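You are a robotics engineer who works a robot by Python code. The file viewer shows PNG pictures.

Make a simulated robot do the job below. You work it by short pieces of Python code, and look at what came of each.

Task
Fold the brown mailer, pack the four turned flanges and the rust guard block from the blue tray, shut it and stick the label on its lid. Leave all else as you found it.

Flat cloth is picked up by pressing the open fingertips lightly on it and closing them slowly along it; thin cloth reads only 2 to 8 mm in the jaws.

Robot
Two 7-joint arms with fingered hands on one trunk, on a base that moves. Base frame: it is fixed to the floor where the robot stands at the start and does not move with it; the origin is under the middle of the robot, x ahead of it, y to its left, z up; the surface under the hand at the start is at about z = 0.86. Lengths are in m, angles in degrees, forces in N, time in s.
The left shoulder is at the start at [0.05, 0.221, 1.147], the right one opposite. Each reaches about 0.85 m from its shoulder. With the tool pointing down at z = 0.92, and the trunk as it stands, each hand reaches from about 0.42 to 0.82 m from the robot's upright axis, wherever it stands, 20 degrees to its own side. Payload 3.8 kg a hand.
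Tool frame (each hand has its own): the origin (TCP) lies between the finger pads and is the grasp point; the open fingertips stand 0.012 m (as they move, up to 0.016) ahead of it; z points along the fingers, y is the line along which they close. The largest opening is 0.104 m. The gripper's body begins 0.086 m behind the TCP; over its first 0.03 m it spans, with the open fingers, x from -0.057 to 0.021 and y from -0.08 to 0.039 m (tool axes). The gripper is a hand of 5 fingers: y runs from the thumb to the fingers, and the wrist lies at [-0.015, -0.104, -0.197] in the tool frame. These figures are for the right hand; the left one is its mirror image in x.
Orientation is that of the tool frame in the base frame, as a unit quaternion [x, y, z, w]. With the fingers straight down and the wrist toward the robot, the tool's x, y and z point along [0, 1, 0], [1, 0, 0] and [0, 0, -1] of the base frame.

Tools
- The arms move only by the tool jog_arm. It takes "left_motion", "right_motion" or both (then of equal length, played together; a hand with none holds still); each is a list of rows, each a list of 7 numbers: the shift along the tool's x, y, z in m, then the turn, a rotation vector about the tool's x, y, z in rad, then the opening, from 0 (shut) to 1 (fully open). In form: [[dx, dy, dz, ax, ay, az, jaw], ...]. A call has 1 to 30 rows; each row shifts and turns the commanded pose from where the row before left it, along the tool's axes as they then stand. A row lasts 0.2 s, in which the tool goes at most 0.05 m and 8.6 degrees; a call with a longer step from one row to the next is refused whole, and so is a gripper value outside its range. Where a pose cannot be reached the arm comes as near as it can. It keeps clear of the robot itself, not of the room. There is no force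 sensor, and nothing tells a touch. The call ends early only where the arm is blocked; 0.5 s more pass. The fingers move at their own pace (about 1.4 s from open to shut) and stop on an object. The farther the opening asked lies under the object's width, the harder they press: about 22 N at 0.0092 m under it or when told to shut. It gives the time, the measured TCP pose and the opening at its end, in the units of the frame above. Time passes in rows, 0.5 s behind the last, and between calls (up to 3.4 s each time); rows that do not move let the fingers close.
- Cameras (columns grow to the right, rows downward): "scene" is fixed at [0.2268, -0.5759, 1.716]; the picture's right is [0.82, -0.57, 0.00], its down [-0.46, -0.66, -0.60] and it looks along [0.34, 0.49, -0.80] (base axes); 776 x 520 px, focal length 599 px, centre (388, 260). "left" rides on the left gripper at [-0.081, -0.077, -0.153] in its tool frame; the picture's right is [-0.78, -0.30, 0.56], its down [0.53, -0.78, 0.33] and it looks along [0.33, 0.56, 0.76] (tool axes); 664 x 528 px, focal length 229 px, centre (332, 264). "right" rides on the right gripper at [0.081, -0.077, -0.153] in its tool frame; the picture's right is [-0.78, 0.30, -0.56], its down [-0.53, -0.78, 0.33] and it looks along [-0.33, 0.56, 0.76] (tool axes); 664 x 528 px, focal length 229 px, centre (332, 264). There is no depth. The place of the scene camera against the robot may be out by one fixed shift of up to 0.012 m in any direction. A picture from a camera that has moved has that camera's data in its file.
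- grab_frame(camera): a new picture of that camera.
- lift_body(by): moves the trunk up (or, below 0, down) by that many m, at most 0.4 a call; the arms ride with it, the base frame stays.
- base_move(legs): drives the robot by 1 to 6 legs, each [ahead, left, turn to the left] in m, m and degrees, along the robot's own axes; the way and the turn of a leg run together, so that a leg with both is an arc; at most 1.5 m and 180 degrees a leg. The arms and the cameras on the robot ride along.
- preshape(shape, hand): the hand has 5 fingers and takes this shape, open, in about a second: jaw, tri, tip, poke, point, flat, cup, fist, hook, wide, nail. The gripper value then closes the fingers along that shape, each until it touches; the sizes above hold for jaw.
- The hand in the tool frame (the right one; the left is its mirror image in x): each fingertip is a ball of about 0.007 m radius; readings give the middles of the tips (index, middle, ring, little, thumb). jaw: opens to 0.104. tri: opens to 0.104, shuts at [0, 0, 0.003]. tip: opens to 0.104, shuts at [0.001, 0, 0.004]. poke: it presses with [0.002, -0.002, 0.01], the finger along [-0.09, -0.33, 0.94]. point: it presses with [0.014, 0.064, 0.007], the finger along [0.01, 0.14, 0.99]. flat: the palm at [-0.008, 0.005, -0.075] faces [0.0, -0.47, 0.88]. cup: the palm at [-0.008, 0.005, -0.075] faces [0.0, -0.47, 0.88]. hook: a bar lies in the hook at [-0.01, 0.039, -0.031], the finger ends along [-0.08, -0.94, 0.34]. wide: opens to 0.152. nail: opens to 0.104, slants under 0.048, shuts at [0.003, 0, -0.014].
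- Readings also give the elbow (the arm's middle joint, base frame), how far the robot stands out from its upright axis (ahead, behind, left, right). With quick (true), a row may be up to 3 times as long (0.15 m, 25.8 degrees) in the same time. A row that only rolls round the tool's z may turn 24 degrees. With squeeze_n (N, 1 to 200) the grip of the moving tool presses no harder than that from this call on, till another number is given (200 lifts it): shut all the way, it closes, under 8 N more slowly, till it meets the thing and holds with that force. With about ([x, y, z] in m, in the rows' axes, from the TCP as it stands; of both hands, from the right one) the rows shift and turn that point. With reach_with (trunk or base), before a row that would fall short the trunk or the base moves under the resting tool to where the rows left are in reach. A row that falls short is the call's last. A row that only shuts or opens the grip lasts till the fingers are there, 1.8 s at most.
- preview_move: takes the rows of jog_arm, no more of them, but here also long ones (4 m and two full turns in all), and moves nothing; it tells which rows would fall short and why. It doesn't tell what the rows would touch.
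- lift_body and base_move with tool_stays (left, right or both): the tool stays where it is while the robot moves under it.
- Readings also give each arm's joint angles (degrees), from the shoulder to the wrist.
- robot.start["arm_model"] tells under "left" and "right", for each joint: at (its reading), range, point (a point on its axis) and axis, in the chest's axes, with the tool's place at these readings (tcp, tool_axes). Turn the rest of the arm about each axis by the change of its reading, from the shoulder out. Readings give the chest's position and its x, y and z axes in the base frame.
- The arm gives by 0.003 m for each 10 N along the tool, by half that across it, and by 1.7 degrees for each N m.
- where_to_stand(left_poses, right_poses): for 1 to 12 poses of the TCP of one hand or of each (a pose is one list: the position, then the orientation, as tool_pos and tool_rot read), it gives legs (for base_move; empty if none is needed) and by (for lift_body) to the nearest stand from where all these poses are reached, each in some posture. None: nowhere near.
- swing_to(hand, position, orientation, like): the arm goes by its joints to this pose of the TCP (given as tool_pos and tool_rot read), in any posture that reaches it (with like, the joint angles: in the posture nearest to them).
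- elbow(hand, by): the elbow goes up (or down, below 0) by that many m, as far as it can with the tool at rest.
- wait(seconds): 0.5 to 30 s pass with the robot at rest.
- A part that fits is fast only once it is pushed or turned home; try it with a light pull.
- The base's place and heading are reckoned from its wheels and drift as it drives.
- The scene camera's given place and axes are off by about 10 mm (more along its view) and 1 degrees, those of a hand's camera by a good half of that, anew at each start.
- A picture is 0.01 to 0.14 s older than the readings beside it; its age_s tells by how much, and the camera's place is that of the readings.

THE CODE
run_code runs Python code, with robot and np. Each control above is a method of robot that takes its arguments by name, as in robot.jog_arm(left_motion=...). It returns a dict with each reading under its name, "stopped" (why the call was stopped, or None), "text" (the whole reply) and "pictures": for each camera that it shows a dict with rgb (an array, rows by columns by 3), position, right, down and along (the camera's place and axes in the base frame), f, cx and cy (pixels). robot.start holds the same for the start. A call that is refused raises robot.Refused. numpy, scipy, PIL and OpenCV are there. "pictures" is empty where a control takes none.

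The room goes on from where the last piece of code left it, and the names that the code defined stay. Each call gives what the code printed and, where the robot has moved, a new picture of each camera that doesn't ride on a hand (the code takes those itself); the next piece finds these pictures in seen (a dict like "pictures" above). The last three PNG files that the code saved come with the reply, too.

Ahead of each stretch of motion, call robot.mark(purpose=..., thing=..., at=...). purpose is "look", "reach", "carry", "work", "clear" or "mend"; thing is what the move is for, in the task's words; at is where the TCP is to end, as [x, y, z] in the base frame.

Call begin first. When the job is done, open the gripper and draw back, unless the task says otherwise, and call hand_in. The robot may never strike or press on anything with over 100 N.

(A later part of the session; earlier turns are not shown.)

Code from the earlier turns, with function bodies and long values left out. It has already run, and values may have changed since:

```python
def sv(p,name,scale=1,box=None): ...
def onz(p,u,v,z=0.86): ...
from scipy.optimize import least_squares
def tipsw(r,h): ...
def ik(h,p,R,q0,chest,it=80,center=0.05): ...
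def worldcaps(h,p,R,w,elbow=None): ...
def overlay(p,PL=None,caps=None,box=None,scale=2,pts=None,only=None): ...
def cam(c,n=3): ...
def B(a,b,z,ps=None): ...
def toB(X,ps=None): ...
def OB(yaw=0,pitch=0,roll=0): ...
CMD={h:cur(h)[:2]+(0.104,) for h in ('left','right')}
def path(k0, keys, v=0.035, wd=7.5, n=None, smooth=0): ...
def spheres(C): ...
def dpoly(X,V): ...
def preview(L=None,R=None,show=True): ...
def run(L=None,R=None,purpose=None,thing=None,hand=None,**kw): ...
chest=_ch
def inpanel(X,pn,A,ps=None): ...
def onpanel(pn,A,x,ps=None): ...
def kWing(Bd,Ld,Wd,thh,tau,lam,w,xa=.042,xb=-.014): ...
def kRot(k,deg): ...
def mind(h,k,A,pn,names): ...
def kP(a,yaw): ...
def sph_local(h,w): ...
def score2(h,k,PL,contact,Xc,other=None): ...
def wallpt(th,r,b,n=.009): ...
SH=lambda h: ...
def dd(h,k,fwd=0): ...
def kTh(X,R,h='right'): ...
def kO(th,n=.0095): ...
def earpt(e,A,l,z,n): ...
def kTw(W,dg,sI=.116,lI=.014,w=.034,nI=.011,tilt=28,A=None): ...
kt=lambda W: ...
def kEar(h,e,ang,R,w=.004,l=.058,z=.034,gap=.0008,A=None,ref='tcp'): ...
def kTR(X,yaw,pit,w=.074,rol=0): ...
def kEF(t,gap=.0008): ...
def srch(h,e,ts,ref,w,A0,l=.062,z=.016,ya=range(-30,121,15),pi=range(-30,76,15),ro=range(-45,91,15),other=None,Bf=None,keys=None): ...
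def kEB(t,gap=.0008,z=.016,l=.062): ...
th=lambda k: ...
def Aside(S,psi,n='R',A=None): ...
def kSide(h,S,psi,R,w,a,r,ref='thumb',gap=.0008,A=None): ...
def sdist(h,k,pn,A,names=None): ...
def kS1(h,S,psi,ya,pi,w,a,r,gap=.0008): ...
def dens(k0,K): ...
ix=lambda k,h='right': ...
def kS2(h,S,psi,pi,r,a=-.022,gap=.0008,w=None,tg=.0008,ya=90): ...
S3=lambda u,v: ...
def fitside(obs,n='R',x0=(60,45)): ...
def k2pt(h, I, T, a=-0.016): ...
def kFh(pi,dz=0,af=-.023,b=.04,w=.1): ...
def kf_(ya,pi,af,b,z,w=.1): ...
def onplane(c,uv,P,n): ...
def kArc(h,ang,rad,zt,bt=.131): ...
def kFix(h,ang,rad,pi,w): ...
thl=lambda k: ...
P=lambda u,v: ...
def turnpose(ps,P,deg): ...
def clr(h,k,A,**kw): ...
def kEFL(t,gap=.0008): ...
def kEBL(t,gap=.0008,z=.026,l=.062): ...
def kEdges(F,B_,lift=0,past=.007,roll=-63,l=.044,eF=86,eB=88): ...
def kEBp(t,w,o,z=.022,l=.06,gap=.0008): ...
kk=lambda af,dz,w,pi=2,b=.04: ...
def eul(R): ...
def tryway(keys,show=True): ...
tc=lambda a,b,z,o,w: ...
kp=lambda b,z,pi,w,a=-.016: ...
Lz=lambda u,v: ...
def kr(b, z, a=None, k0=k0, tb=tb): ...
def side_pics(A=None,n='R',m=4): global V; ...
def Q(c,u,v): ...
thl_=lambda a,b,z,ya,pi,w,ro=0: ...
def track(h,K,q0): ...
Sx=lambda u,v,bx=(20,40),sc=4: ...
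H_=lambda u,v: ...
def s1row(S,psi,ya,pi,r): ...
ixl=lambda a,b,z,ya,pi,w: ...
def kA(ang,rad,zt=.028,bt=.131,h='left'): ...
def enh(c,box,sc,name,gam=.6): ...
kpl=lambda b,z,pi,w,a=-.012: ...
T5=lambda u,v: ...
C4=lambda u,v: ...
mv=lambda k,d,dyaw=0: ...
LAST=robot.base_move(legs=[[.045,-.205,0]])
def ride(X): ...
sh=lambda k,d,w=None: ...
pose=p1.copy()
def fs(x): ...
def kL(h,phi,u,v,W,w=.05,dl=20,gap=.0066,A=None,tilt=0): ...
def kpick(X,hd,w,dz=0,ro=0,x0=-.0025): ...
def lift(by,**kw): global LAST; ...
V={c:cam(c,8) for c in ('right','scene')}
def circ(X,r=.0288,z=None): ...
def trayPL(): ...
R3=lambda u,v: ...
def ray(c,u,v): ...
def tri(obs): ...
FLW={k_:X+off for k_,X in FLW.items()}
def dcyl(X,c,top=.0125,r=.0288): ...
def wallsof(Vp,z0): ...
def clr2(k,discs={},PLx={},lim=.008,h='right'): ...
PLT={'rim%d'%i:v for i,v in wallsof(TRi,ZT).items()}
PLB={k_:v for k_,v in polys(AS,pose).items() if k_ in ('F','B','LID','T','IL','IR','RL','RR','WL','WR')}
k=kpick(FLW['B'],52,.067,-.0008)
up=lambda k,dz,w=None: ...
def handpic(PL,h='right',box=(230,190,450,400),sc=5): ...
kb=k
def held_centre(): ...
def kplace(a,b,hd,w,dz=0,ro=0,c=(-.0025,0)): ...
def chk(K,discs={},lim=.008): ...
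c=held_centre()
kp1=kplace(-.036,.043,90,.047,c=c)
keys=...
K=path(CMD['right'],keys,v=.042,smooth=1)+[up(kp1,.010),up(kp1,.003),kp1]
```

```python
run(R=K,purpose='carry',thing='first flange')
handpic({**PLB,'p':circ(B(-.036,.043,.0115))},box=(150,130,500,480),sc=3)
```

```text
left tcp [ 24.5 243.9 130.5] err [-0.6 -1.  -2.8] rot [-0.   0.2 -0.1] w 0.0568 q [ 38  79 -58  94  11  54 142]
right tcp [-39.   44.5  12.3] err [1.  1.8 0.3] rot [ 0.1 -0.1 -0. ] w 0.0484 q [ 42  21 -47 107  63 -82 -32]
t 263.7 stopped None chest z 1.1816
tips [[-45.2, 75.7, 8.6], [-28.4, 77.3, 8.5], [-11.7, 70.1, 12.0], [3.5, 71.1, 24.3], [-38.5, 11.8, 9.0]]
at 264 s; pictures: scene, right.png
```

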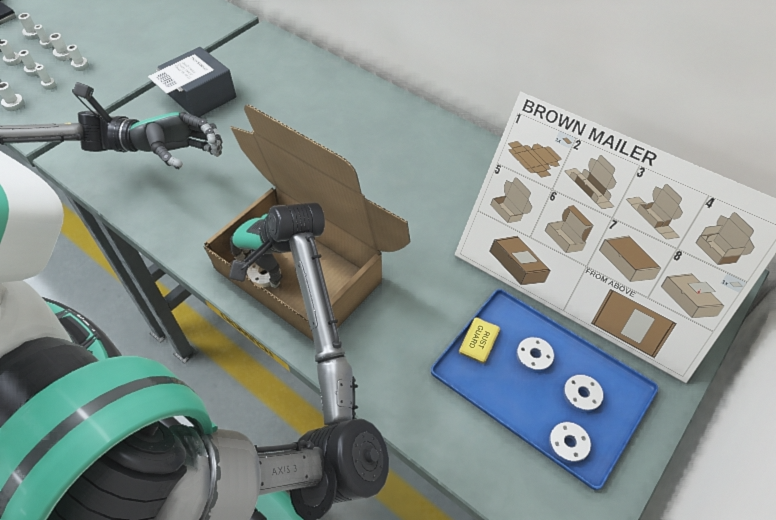

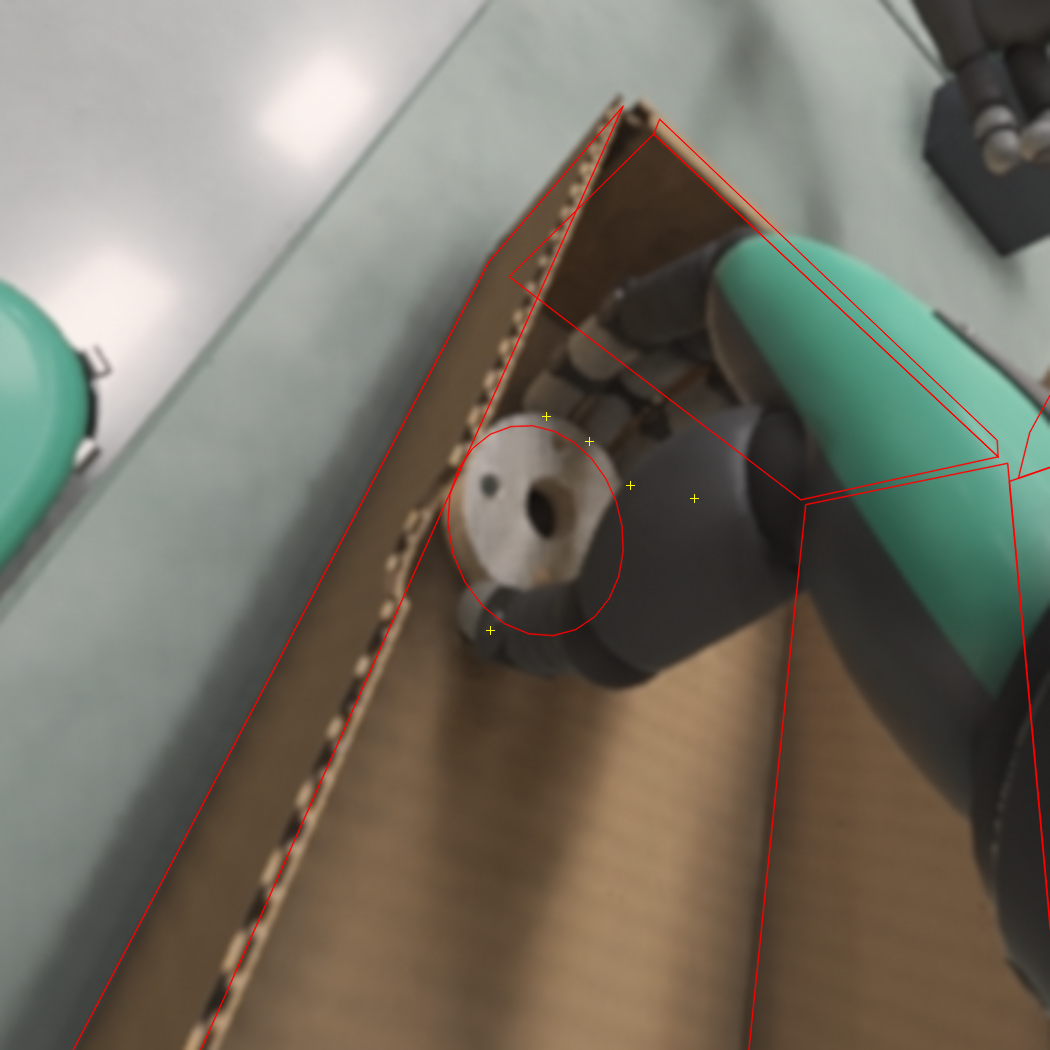

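```python
def release(kp_,w=.066,thing=''):
    run(R=[up(kp_,-.002),up(kp_,-.002,w-.006),up(kp_,-.0015,w)],purpose='clear',thing=thing)
def fetch(n_,hd,ro,thing,out,w=.068,show=False):
    k=kpick(FLW[n_],hd,w,.0015,ro); hb=toB(k[0])
    keys=out+[(B(-.020,-.16,.122),OB(max(hd,78),0,ro*.5),w),(B(hb[0]*.8-.005,hb[1]+.05,.095),OB(hd+5,0,ro),w),up(k,.04),up(k,.018)]
    K=path(CMD['right'],keys,v=.042,smooth=1)+[up(k,.006),k]
    if show: chk(K,{m:X for m,X in FLW.items() if m!=n_}); return
    run(R=K,purpose='reach',thing=thing); return k
def grip(k,thing,w=.047):
    run(R=[up(k,0,.062),up(k,0,w),up(k,0,w)],purpose='reach',thing=thing,squeeze_n=16)
    print('tips',(np.array([toB(x) for x in tipsw(LAST,'right')])*1000).round(1).tolist(),held_centre().round(4))
release(kp1,thing='first flange'); FLW.pop('B'); placed={'p1':B(-.035,.045,0)}
out=[up(kp1,.02,.066),(B(-.036,.025,.085),OB(89),.066),(B(-.030,-.03,.118),OB(87),.066)]
fetch('A',45,0,'second flange',out,show=True)
kA_=fetch('A',45,0,'second flange',out)
handpic(trayPL())
```

```text
left tcp [ 24.5 243.6 130.6] err [-0.7 -1.3 -2.7] rot [-0.   0.1  0.1] w 0.0568 q [ 38  79 -58  94  11  54 142]
right tcp [-39.8  44.   11.6] err [0.2 1.3 1.1] rot [ 0.2 -0.1 -0.1] w 0.0653 q [ 42  21 -47 107  63 -82 -32]
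t 265.7 stopped None chest z 1.1816
[-39.  36.  51.] [90. -0.  0.]   disc 18
[-35.  17.  86.] [89. -0.  0.]   
[-32. -16. 110.] [88. -0.  0.]   
[-28. -56. 118.] [85. -0.  0.]   
[-25. -97. 120.] [82. -0.  0.]   
[ -19. -138.  120.] [79. -0.  0.]   
[  -5. -176.  118.] [75. -0.  0.]   
[  10. -214.  114.] [70. -0.  0.] WR:little1,5  
[  30. -250.  109.] [65. -0.  0.]   
[  50. -286.  104.] [60. -0.  0.]   
[  70. -321.   97.] [55. -0.  0.]   
[  89. -356.   87.] [50. -0.  0.]   
[ 106. -387.   66.] [46. -0.  0.]   
[ 114. -402.   32.] [45. -0.  0.]   
[ 114. -402.   20.] [45. -0.  0.]   
[ 114. -402.   14.] [45. -0.  0.]   
left tcp [ 24.8 243.7 130.5] err [-0.3 -1.1 -2.8] rot [ 0.   0.1 -0.1] w 0.0568 q [ 38  79 -58  94  11  54 142]
right tcp [ 113.  -400.6   13.1] err [-1.3  1.1 -0.9] rot [-0.3  0.2  0.2] w 0.0656 q [ 38  48 -11  73  75 -79 -51]
t 269.3 stopped None chest z 1.1817
tips [[136.1, -367.9, 8.8], [148.9, -379.2, 9.5], [161.2, -391.4, 13.0], [173.1, -399.5, 25.7], [83.5, -431.0, 10.2]]
at 269 s; pictures: scene, right.png
```

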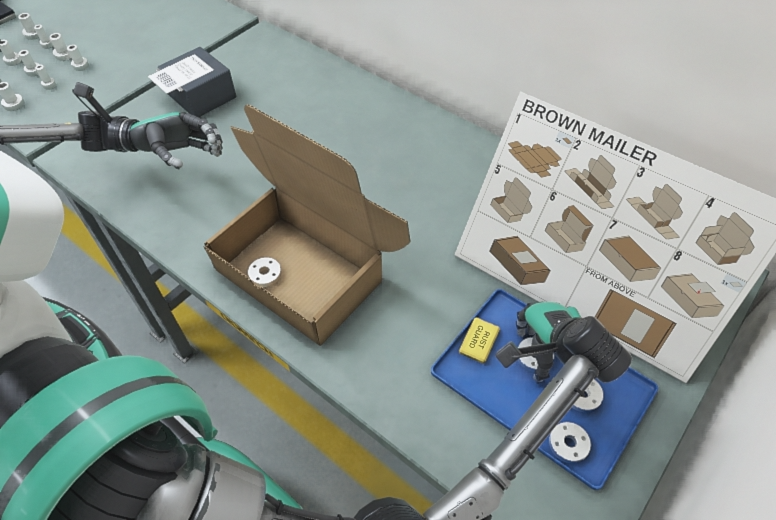

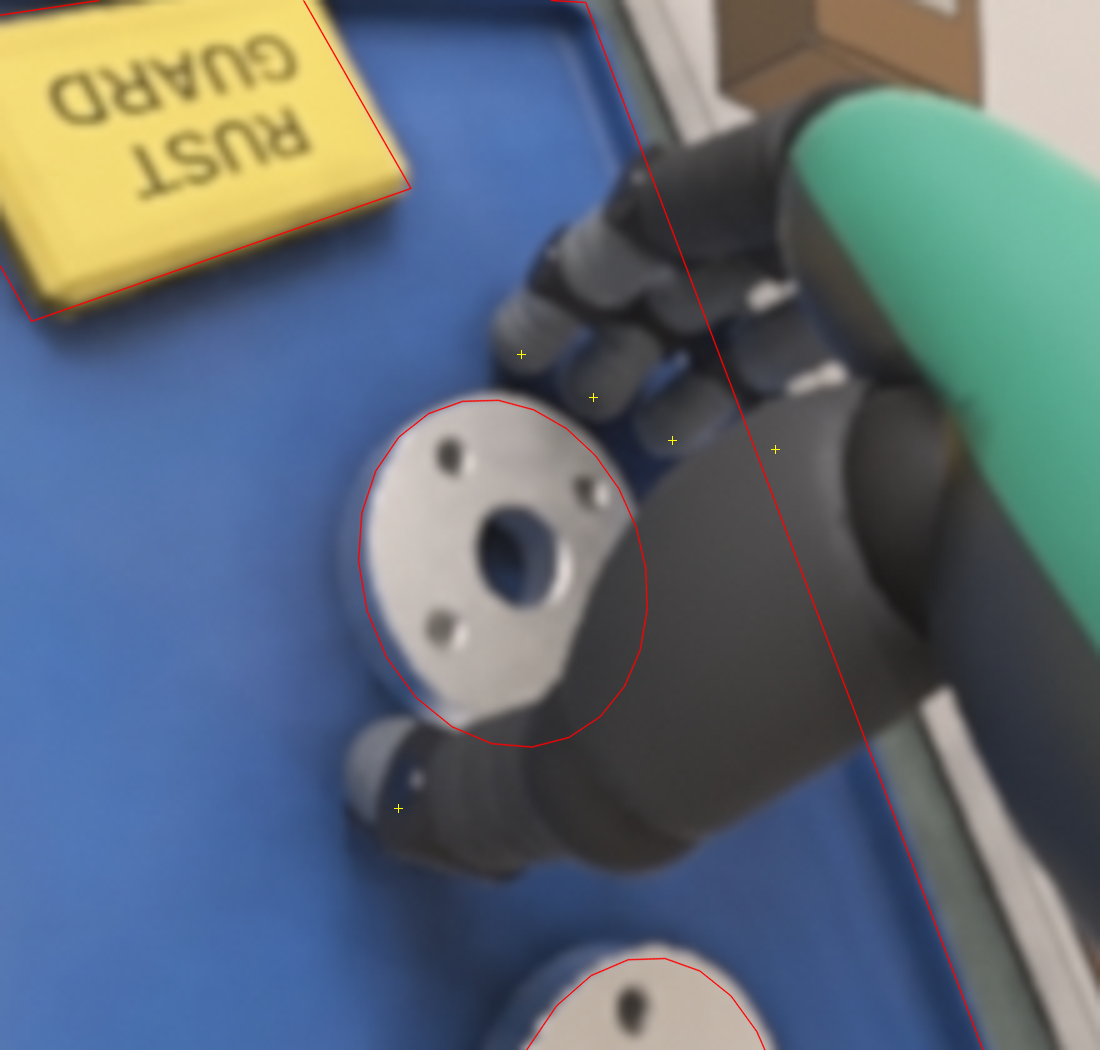

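```python
placed['p1']=onz(cam('scene',4),264.3,270.3,pose[2]+.0125); print('p1',(toB(placed['p1'])*1000).round())
grip(kA_,'second flange'); FLW.pop('A'); c=held_centre()
assert .045<LAST['right_grip_width']<.06
def carry(k0,kp_,hd0,ro,mid,w=.047):
    hb=toB(k0[0]); hdp=eul(kp_[1])[0]
    keys=[up(k0,.03,w),(B(hb[0]*.6-.012,hb[1]+.045,.09),OB(hd0+(hdp-hd0)*.25,0,ro),w),(B(-.025,-.23,.122),OB(hd0+(hdp-hd0)*.7,0,ro),w)]+mid
    return [up(k0,.006,w)]+path(up(k0,.006,w),keys,v=.042,smooth=1)+[up(kp_,.010),up(kp_,.003),kp_]
kp2=kplace(-.036,-.041,90,.047,c=c)
K=carry(kA_,kp2,45,0,[(B(-.036,-.09,.12),OB(88),.047),up(kp2,.08),up(kp2,.025)])
chk(K,placed); preview(R=K)
```

```text
p1 [-33.  46.  12.]
left tcp [ 24.7 244.  130.4] err [-0.5 -0.9 -2.9] rot [ 0.   0.1 -0.1] w 0.0568 q [ 38  79 -58  94  11  54 142]
right tcp [ 113.6 -401.4   14. ] err [-0.7  0.3  0. ] rot [-0.3  0.   0.2] w 0.0486 q [ 38  48 -11  74  75 -79 -51]
t 270.8 stopped None chest z 1.1817
tips [[131.6, -374.4, 9.5], [145.9, -384.5, 9.8], [154.6, -399.6, 12.7], [164.1, -409.6, 25.9], [92.0, -421.6, 10.6]] [-0.0078  0.0021  0.0329]
[ 114. -402.   20.] [45. -0.  0.]   
[ 101. -391.   55.] [48. -0.  0.]   
[  73. -369.   77.] [53. -0.  0.]   
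[  48. -339.   92.] [59. -0.  0.]   
[  24. -306.  103.] [64. -0.  0.]   
[   2. -272.  111.] [70. -0.  0.]   
[ -14. -234.  117.] [75. -0.  0.]   
[ -28. -194.  121.] [79. -0.  0.]   
[ -31. -152.  121.] [83. -0.  0.]   
[ -35. -111.  118.] [86. -0.  0.]   
[-39. -71. 109.] [89. -0.  0.]   
[-44. -43.  79.] [90. -0.  0.]   disc 14
[-44. -43.  37.] [90. -0.  0.]   disc 12
[-44. -43.  22.] [90. -0.  0.]   disc 11
[-44. -43.  15.] [90. -0.  0.]   disc 10
[-44. -43.  12.] [90. -0.  0.]   disc 10
preview(16 rows): every row is in reach
at 271 s; pictures: scene
```

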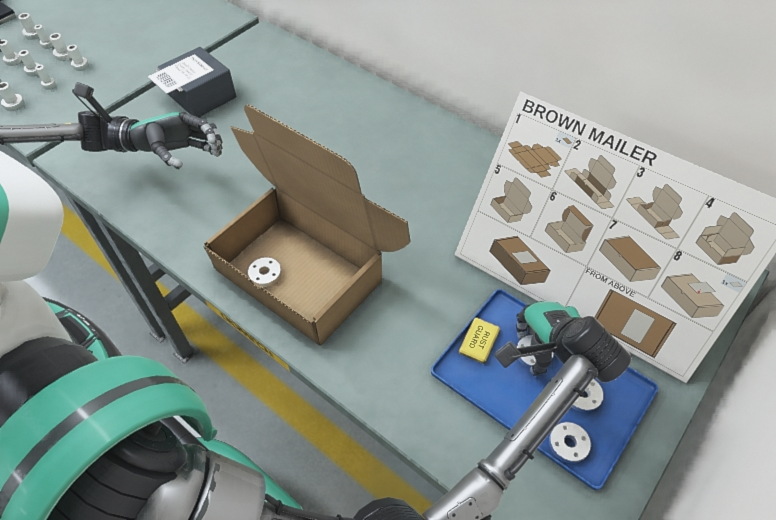

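```python
kp2=kplace(-.037,-.041,90,.047,c=(-.005,.001))
K=carry(kA_,kp2,45,0,[(B(-.036,-.09,.12),OB(88),.047),up(kp2,.08),up(kp2,.025)])
run(R=K,purpose='carry',thing='second flange')
handpic({**PLB,'p':circ(B(-.036,-.041,.0125)),'p1':circ(placed['p1'])},box=(150,130,500,480),sc=3)
```

```text
left tcp [ 24.5 243.6 130.6] err [-0.7 -1.3 -2.7] rot [-0.   0.1  0.1] w 0.0568 q [ 38  79 -58  94  11  54 142]
right tcp [-41.5 -41.1  12.5] err [0.5 0.9 0.5] rot [0.2 0.1 0.1] w 0.049 q [ 35  32 -37 113  70 -84 -39]
t 274.7 stopped None chest z 1.1823
tips [[-47.9, -9.3, 8.2], [-30.3, -7.1, 8.6], [-15.0, -11.9, 12.5], [0.7, -11.6, 24.7], [-42.4, -72.4, 9.0]]
at 275 s; pictures: scene, right.png
```

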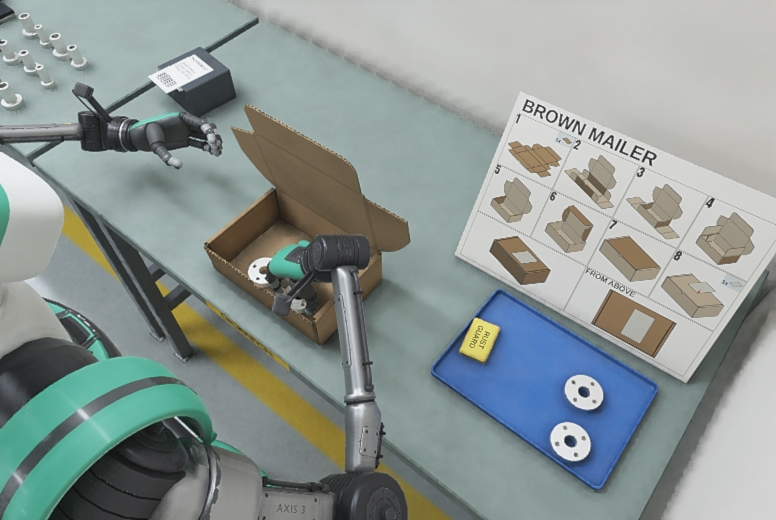

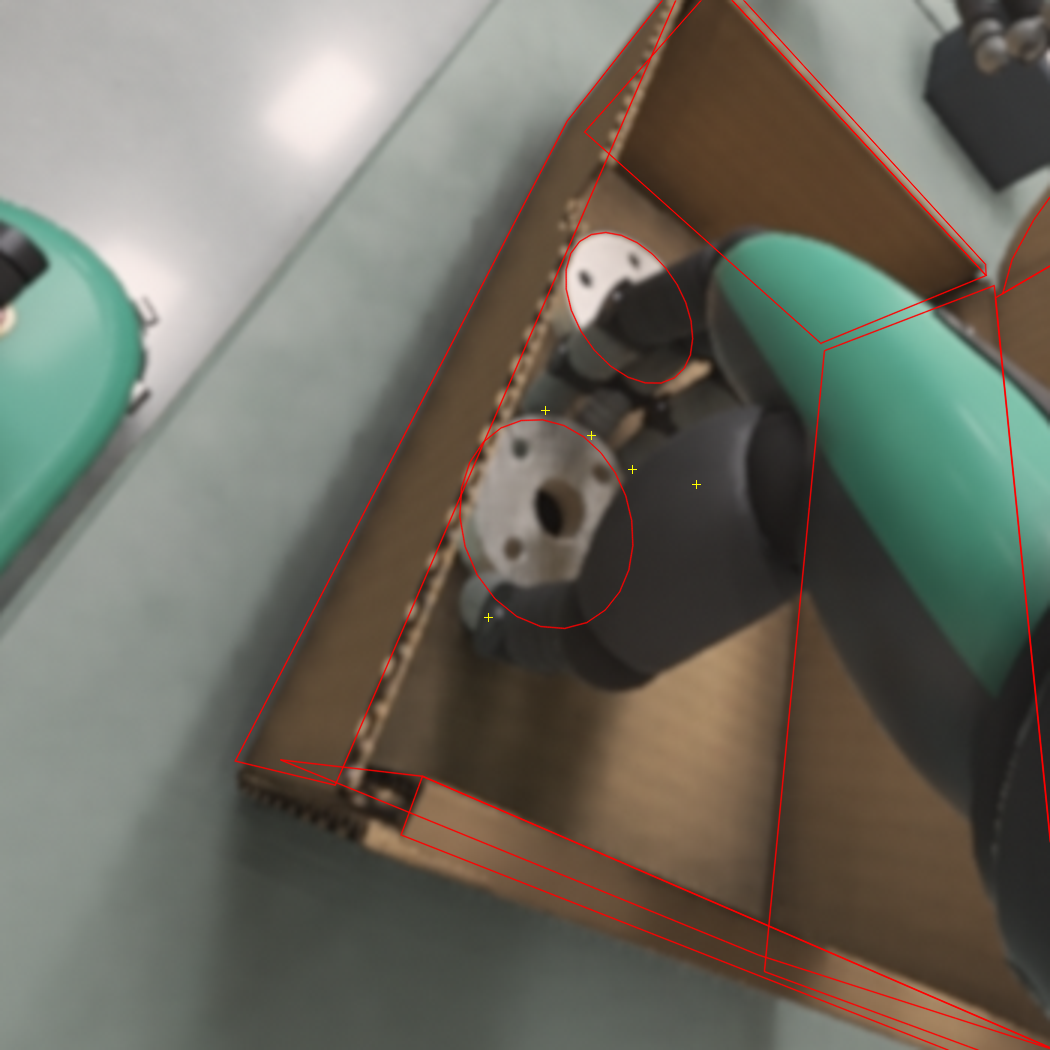

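```python
placed['p2']=B(-.035,-.040,0)
for a,b in ((.027,.044),(.025,-.040)):
    for hd in (60,70,80):
        for ro in (-8,-12,-16):
            k=kplace(a,b,hd,.066,0,ro,(-.004,.001)); q=np.array(LAST['right_joint angles'],float)
            qq,ep,er,Ps=ik('right',k[0],k[1],q,chest(),it=40); X,r,nm=spheres(worldcaps('right',*k,Ps[3])); out=[]
            for n_,Vp in PLB.items():
                d=dpoly(X,Vp)-r; j=d.argmin()
                if d[j]<.012: out.append('%s:%s,%d'%(n_,nm[j],round(d[j]*1000)))
            print(b,hd,ro,' '.join(out),clr2(k,{**placed,**({'p3':B(.027,.044,0)} if b<0 else {})}))
```

```text
0.044 60 -8 B:little1,-4 LID:little1,0 
0.044 60 -12 B:little3,0 LID:little1,2 
0.044 60 -16 B:little3,1 LID:little1,4 
0.044 70 -8 B:little1,1 LID:little1,4 
0.044 70 -12 B:little3,3 LID:little1,6 
0.044 70 -16 B:little3,5 LID:little1,9 
0.044 80 -8 B:little3,6 LID:palm,9 IL:middle1,11 
0.044 80 -12 B:little3,8 IL:middle1,11 
0.044 80 -16 B:little3,10 IL:middle1,10 
-0.04 60 -8 B:little1,-2 LID:little1,1 
-0.04 60 -12 B:little3,2 LID:little1,4 
-0.04 60 -16 B:little3,3 LID:little1,6 p3:index2,8
-0.04 70 -8 B:little1,3 LID:little1,5 p3:index2,7
-0.04 70 -12 B:little3,5 LID:little1,8 p3:index2,7
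-0.04 70 -16 B:little3,7 LID:little1,11 p3:index2,6
-0.04 80 -8 B:little3,8 LID:palm,11 p3:index2,7
-0.04 80 -12 B:little3,10 p3:index2,7
-0.04 80 -16  p3:index2,7
at 275 s; pictures: none, as the robot has not moved
```

```python
def fetch(n_,hd,ro,thing,out,w=.068,show=False):
    k=kpick(FLW[n_],hd,w,.0015,ro); hb=toB(k[0])
    keys=out+[(B(-.030,-.22,.122),OB(max(hd,76),0,ro*.6),w),(B(hb[0]*.7-.010,hb[1]+.06,.095),OB(hd+6,0,ro),w),up(k,.04),up(k,.018)]
    K=path(CMD['right'],keys,v=.042,smooth=1)+[up(k,.006),k]
    if show: chk(K,{m:X for m,X in FLW.items() if m!=n_}); preview(R=K); return
    run(R=K,purpose='reach',thing=thing); return k
release(kp2,thing='second flange')
out=[up(kp2,.03,.066),(B(-.040,-.045,.095),OB(89),.066),(B(-.038,-.10,.12),OB(87),.066)]
fetch('C',40,-8,'third flange',out,show=True)
```

```text
left tcp [ 24.3 243.6 130.7] err [-0.8 -1.3 -2.6] rot [-0.   0.1  0.1] w 0.0568 q [ 38  79 -58  94  11  54 142]
right tcp [-41.1 -40.9  12. ] err [0.9 1.1 1.5] rot [ 0.4 -0.4 -0. ] w 0.0695 q [ 35  32 -37 113  70 -84 -40]
t 277.0 stopped None chest z 1.1822
[-42. -43.  50.] [90. -0.  0.]   disc 15
[-40. -49.  88.] [89. -0.  0.]   disc 19
[-39. -80. 111.] [88. -0.  0.]   
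[ -37. -118.  119.] [85. -0. -1.]   
[ -34. -157.  121.] [82. -0. -2.]   
[ -30. -197.  121.] [78. -0. -4.]   
[ -19. -234.  118.] [73. -0. -5.]   
[  -7. -272.  115.] [69. -0. -6.]   
[   8. -308.  111.] [64. -0. -6.]   
[  24. -344.  106.] [58. -0. -7.]   
[  39. -380.  101.] [53. -0. -7.]   
[  56. -415.   93.] [49. -0. -8.]   
[  73. -449.   83.] [44. -0. -8.]   
[  92. -477.   64.] [41. -0. -8.]   
[ 102. -492.   32.] [40. -0. -8.]   
[ 102. -492.   20.] [40. -0. -8.]   
[ 102. -492.   14.] [40. -0. -8.]   
preview(17 rows): every row is in reach
at 277 s; pictures: scene
```

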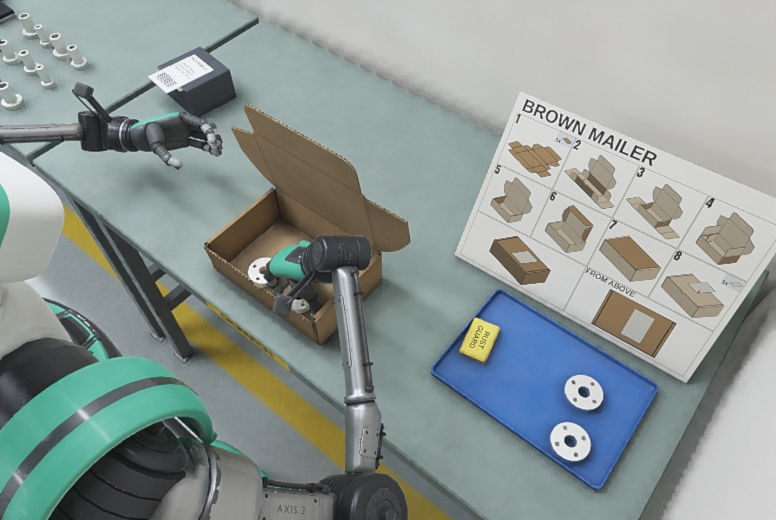

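```python
kC=fetch('C',40,-8,'third flange',out)
handpic(trayPL())
V['scene']=cam('scene',4); sv(overlay(V['scene'],{**PLB,**{k_:circ(X,z=pose[2]+.0125) for k_,X in placed.items()}},None,(190,170,420,360),5),'scene.png')
```

```text
left tcp [ 24.5 243.9 130.6] err [-0.6 -1.  -2.7] rot [-0.   0.1  0.1] w 0.0568 q [ 38  79 -58  94  11  54 142]
right tcp [ 104.  -490.6   14.1] err [1.9 1.3 0.1] rot [0.2 0.1 0.1] w 0.0688 q [ 32  52  -3  71  75 -74 -58]
t 280.7 stopped None chest z 1.1828
tips [[132.1, -460.1, 9.7], [142.7, -472.7, 11.9], [152.3, -484.2, 17.7], [162.5, -494.8, 32.0], [72.3, -518.5, 11.4]]
at 281 s; pictures: scene, right.png, scene.png
```

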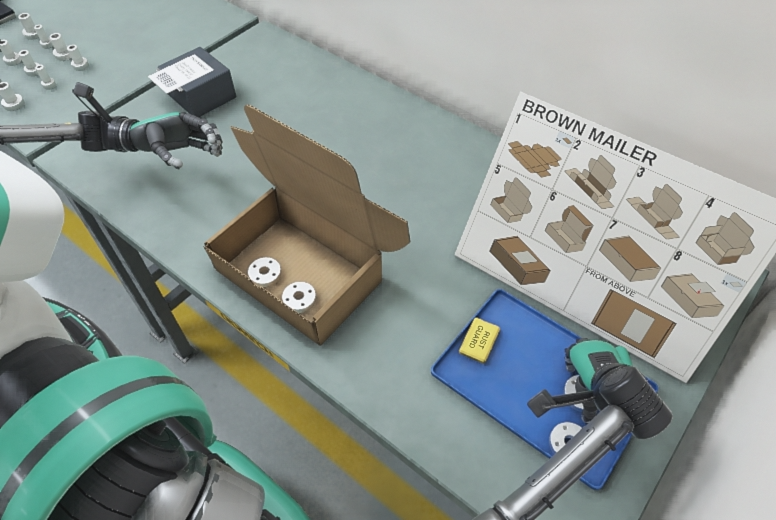

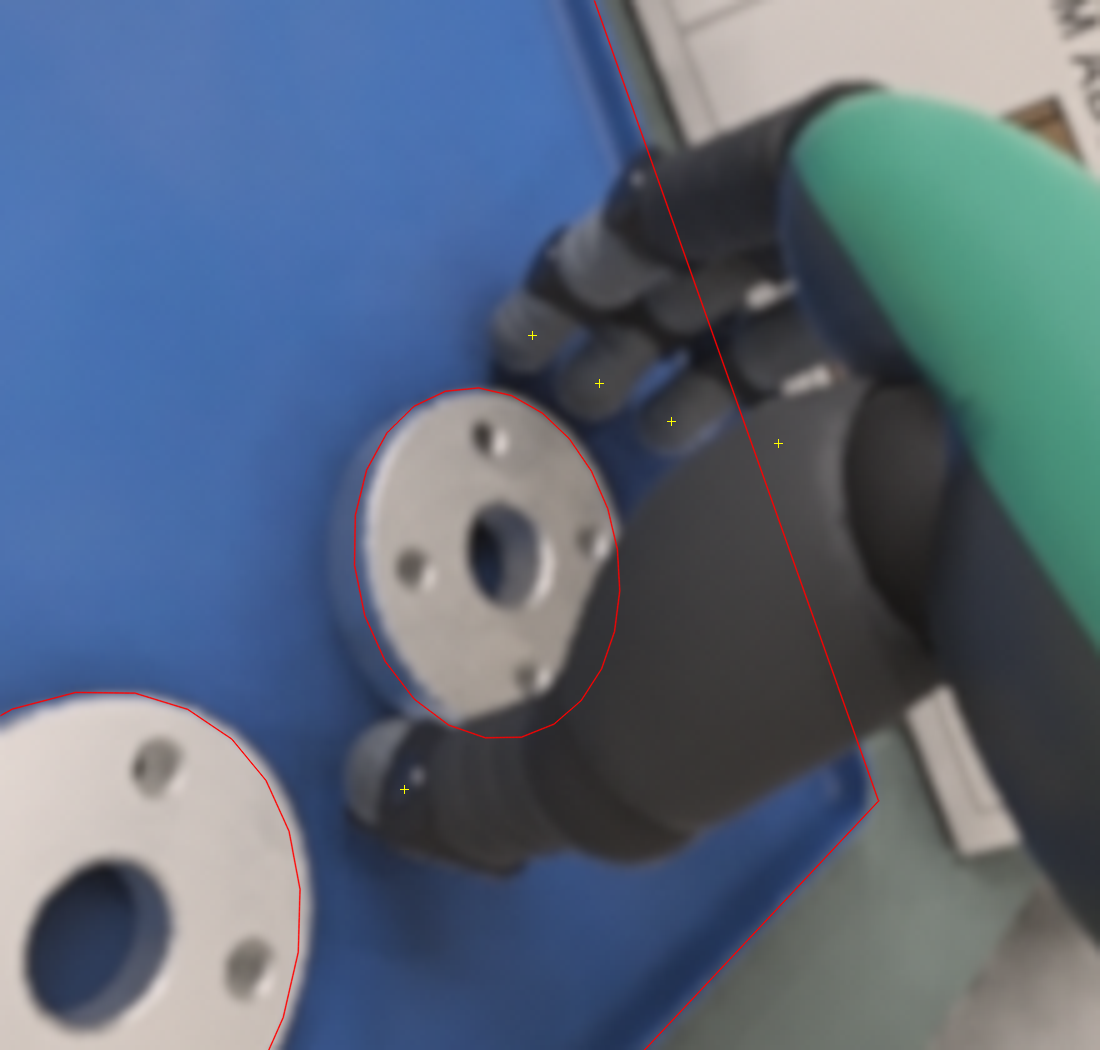

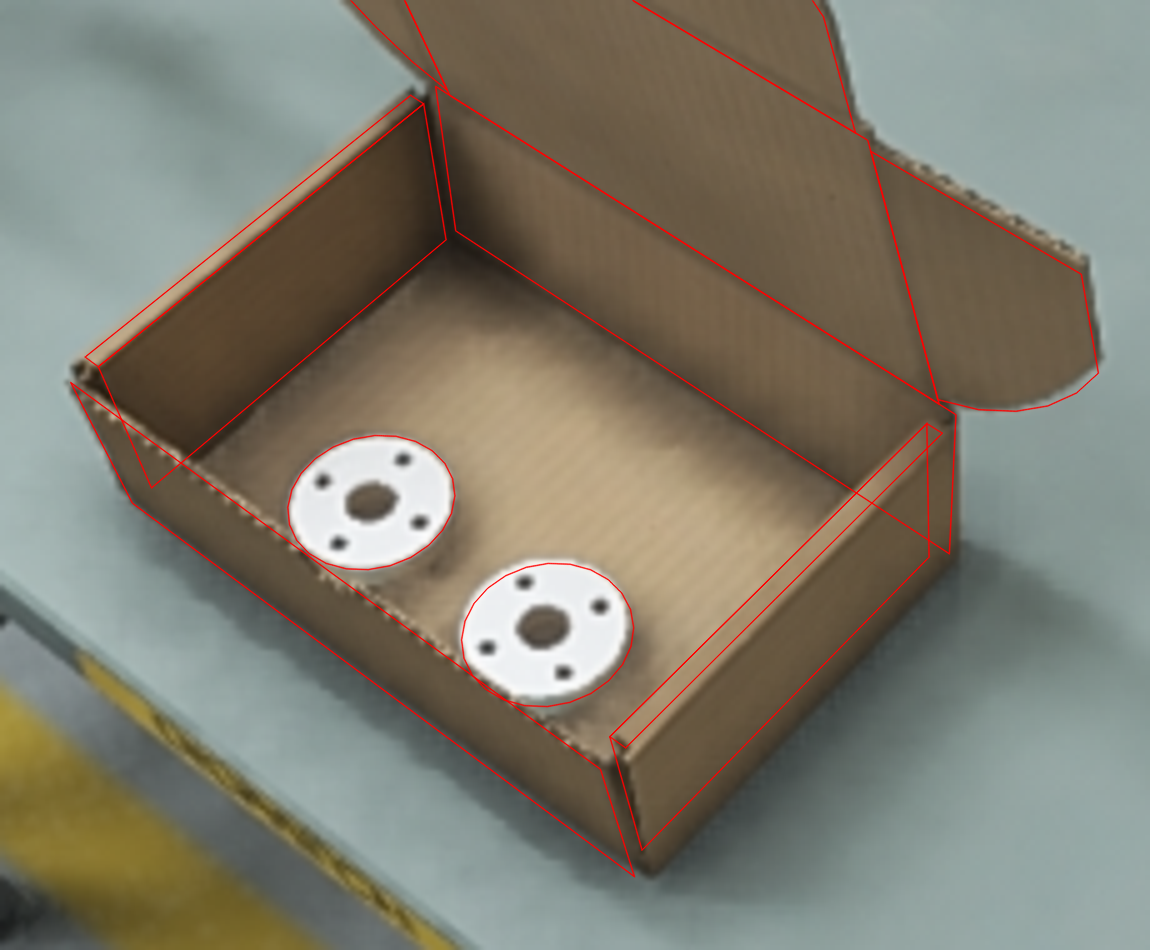

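```python
grip(kC,'third flange'); FLW.pop('C')
assert .045<LAST['right_grip_width']<.06
kp3=kplace(.026,.043,82,.047,0,-8,(-.0035,.001))
def back_in(kp_,b): return [(B(-.025,min(-.09,b-.03),.122),OB(82,0,-8),.047),(B(-.016,b-.008,.095),kp_[1],.047),(B(.008,b,.048),kp_[1],.047),up(kp_,.022)]
K=carry(kC,kp3,40,-8,back_in(kp3,.042))
chk(K,{**placed,**FLW}); preview(R=K)
```

```text
left tcp [ 24.7 244.1 130.4] err [-0.5 -0.8 -2.9] rot [-0.   0.1  0.1] w 0.0568 q [ 38  79 -58  94  11  54 142]
right tcp [ 102.7 -490.3   14.3] err [0.6 1.5 0.3] rot [ 0.3 -0.1  0.1] w 0.0491 q [ 32  52  -3  71  75 -74 -58]
t 283.2 stopped None chest z 1.1827
tips [[124.7, -465.3, 10.3], [135.9, -477.0, 12.2], [140.2, -493.5, 18.9], [151.2, -502.3, 33.4], [79.5, -510.3, 11.5]] [-0.0046  0.0017  0.0328]
[ 102. -492.   20.] [40. -0. -8.]   
[  89. -481.   55.] [43. -0. -8.]   
[  63. -459.   78.] [48. -0. -8.]   
[  45. -423.   89.] [52. -0. -8.]   
[  29. -386.   99.] [56. -0. -8.]   
[  15. -347.  105.] [59. -0. -8.]   
[   2. -308.  110.] [63. -0. -8.]   
[ -10. -269.  115.] [66. -0. -8.]   
[ -18. -228.  119.] [70. -0. -8.]   
[ -25. -187.  122.] [73. -0. -8.]   
[ -25. -146.  122.] [77. -0. -8.]   
[ -24. -104.  120.] [80. -0. -8.]   
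[-23. -63. 116.] [82. -0. -8.]   
[-20. -22. 107.] [82. -0. -8.]   
[-15.  16.  94.] [82. -0. -8.]   
[-2. 39. 67.] [82. -0. -8.]   
[22. 42. 34.] [82. -0. -8.] LID:palm,6  
[22. 42. 22.] [82. -0. -8.] LID:palm,8  
[22. 42. 15.] [82. -0. -8.]   
[22. 42. 12.] [82. -0. -8.]   
preview(20 rows): every row is in reach
at 283 s; pictures: scene
```

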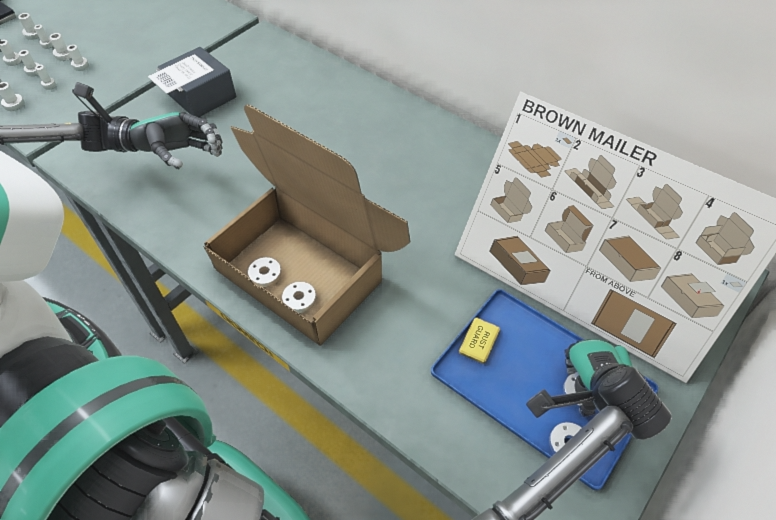

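```python
kp3=kplace(.027,.043,82,.047,0,-8,(-.0035,.001))
def carry_back(k0,kp_,hd0,b):
    K=carry(k0,kp_,hd0,-8,back_in(kp_,b)[:3]); return K[:-3]+[sh(kp_,(-.003,0,.024)),up(kp_,.016),up(kp_,.008),up(kp_,.002),kp_]
K=carry_back(kC,kp3,40,.042); print([(toB(k[0])*1000).round().tolist() for k in K[-8:]])
run(R=K,purpose='carry',thing='third flange')
handpic({**PLB,'p':circ(B(.027,.043,.0125)),'p1':circ(placed['p1'])},box=(150,130,500,480),sc=3)
```

```text
[[-18.0, 1.0, 102.0], [-10.0, 36.0, 83.0], [8.0, 42.0, 48.0], [20.0, 42.0, 36.0], [23.0, 42.0, 28.0], [23.0, 42.0, 20.0], [23.0, 42.0, 14.0], [23.0, 42.0, 12.0]]
left tcp [ 24.5 243.4 130.7] err [-0.7 -1.5 -2.6] rot [ 0.1  0.  -0.1] w 0.0568 q [ 38  79 -58  94  11  54 142]
right tcp [22.8 43.9 13.9] err [-0.6  1.4  1.9] rot [ 0.3  0.1 -0.1] w 0.0495 q [ 44  20 -47 102  55 -76 -31]
t 287.9 stopped None chest z 1.1831
tips [[21.8, 75.3, 9.6], [38.9, 75.1, 11.9], [52.9, 66.4, 18.5], [66.9, 67.2, 33.1], [18.4, 11.3, 10.4]]
at 288 s; pictures: scene, right.png
```

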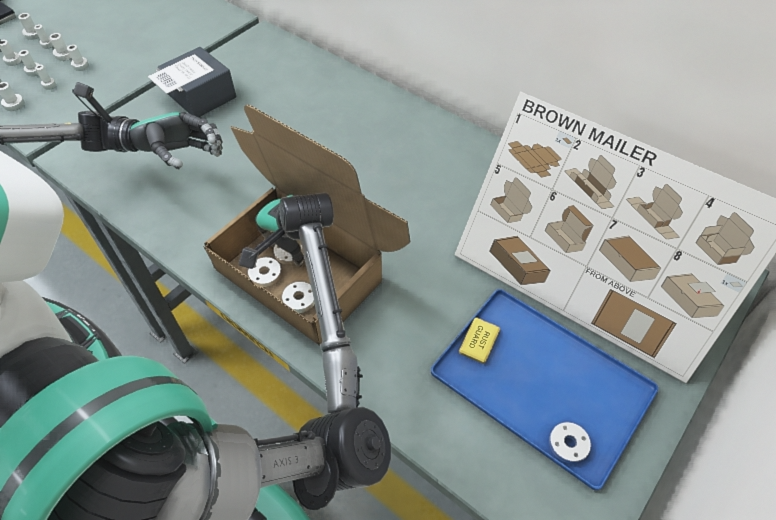

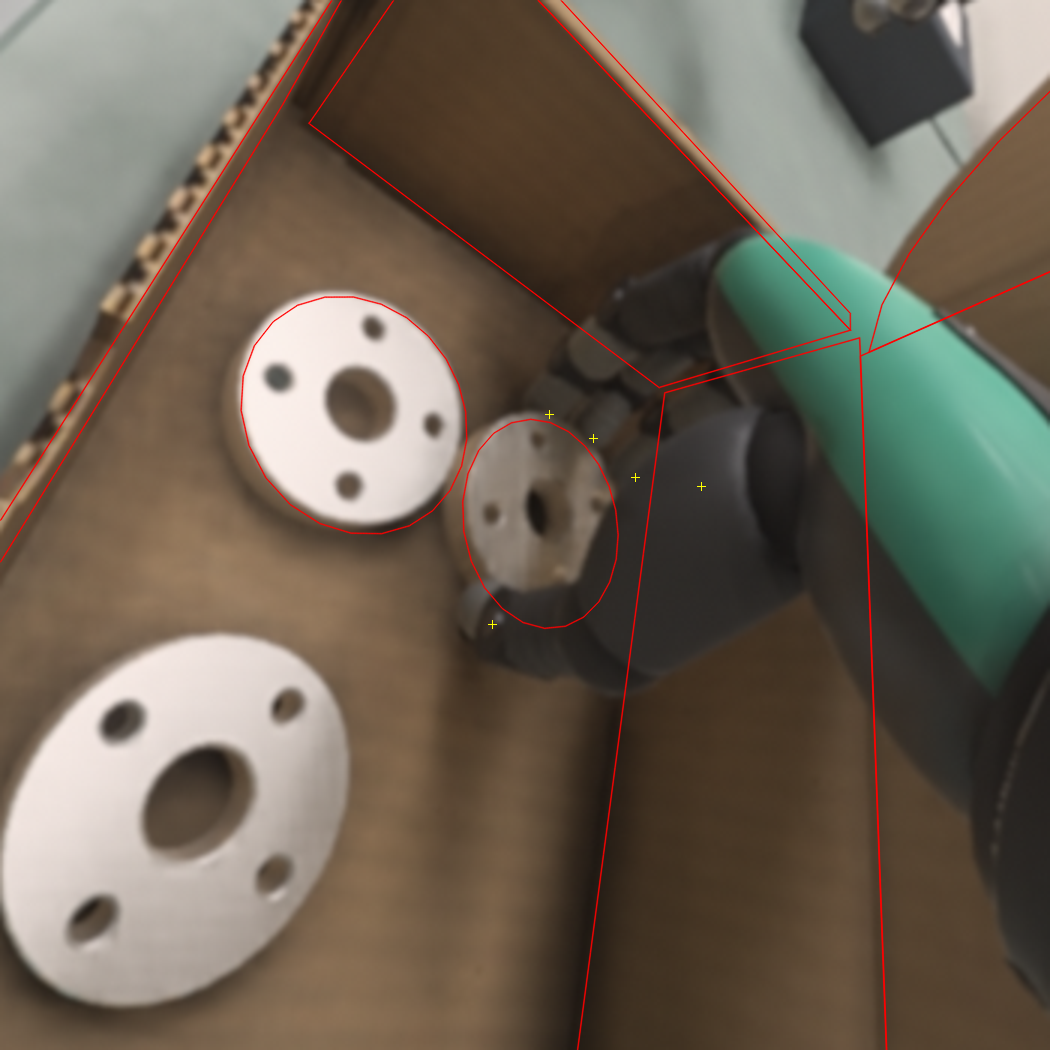

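```python
placed['p3']=B(.027,.045,0)
run(R=[up(kp3,0,.059),up(kp3,0,.066)],purpose='clear',thing='third flange')
out=[sh(kp3,(-.002,0,.022),.066),sh(kp3,(-.016,-.002,.05),.066),(B(-.020,.015,.10),kp3[1],.066),(B(-.028,-.08,.122),kp3[1],.066)]
fetch('D',66,-8,'fourth flange',out,show=True)
kD=fetch('D',66,-8,'fourth flange',out)
handpic(trayPL())
V['scene']=cam('scene',4); sv(overlay(V['scene'],{**PLB,**{k_:circ(X,z=pose[2]+.0125) for k_,X in placed.items()}},None,(190,170,420,360),5),'scene.png')
```

```text
left tcp [ 24.5 244.  130.5] err [-0.7 -0.8 -2.8] rot [ 0.1  0.  -0.1] w 0.0568 q [ 38  79 -58  94  11  54 142]
right tcp [22.4 46.4 12.1] err [-1.   3.9  0.1] rot [0.1 0.2 0.2] w 0.0674 q [ 45  20 -47 102  55 -76 -31]
t 289.8 stopped None chest z 1.1829
[13. 41. 52.] [82. -0. -8.]   
[-9. 26. 84.] [82. -0. -8.]   
[-21.  -7. 105.] [82. -0. -8.]   
[-25. -47. 114.] [82. -0. -8.]   
[-27. -89. 120.] [81.  0. -8.]   
[ -29. -131.  122.] [80.  0. -7.]   
[ -29. -172.  122.] [78.  0. -6.]   
[ -27. -214.  120.] [77.  0. -6.]   
[ -23. -256.  117.] [76. -0. -6.]   
[ -18. -297.  113.] [75. -0. -6.]   
[ -12. -338.  108.] [74. -0. -6.]   
[  -6. -379.  104.] [73. -0. -7.]   
[   1. -420.   96.] [72. -0. -7.]   
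[   8. -460.   86.] [71. -0. -8.]   
[  17. -495.   66.] [68.  0. -8.]   
[  21. -512.   32.] [66. -0. -8.]   
[  21. -512.   20.] [66. -0. -8.] rim2:thumb3,8  
[  21. -512.   14.] [66. -0. -8.] rim2:thumb3,6  
preview(18 rows): every row is in reach
left tcp [ 24.8 243.7 130.5] err [-0.3 -1.1 -2.8] rot [0.  0.1 0.1] w 0.0568 q [ 38  79 -58  94  11  54 142]
right tcp [  19.5 -512.    14.6] err [-1.8  0.4  0.6] rot [ 0.   0.2 -0.1] w 0.0673 q [ 22  58   6  70  89 -89 -86]
t 293.7 stopped None chest z 1.1829
tips [[30.8, -472.6, 10.0], [46.8, -478.7, 12.0], [60.3, -485.1, 17.7], [73.4, -490.3, 31.6], [2.8, -550.7, 12.1]]
at 294 s; pictures: scene, right.png, scene.png
```

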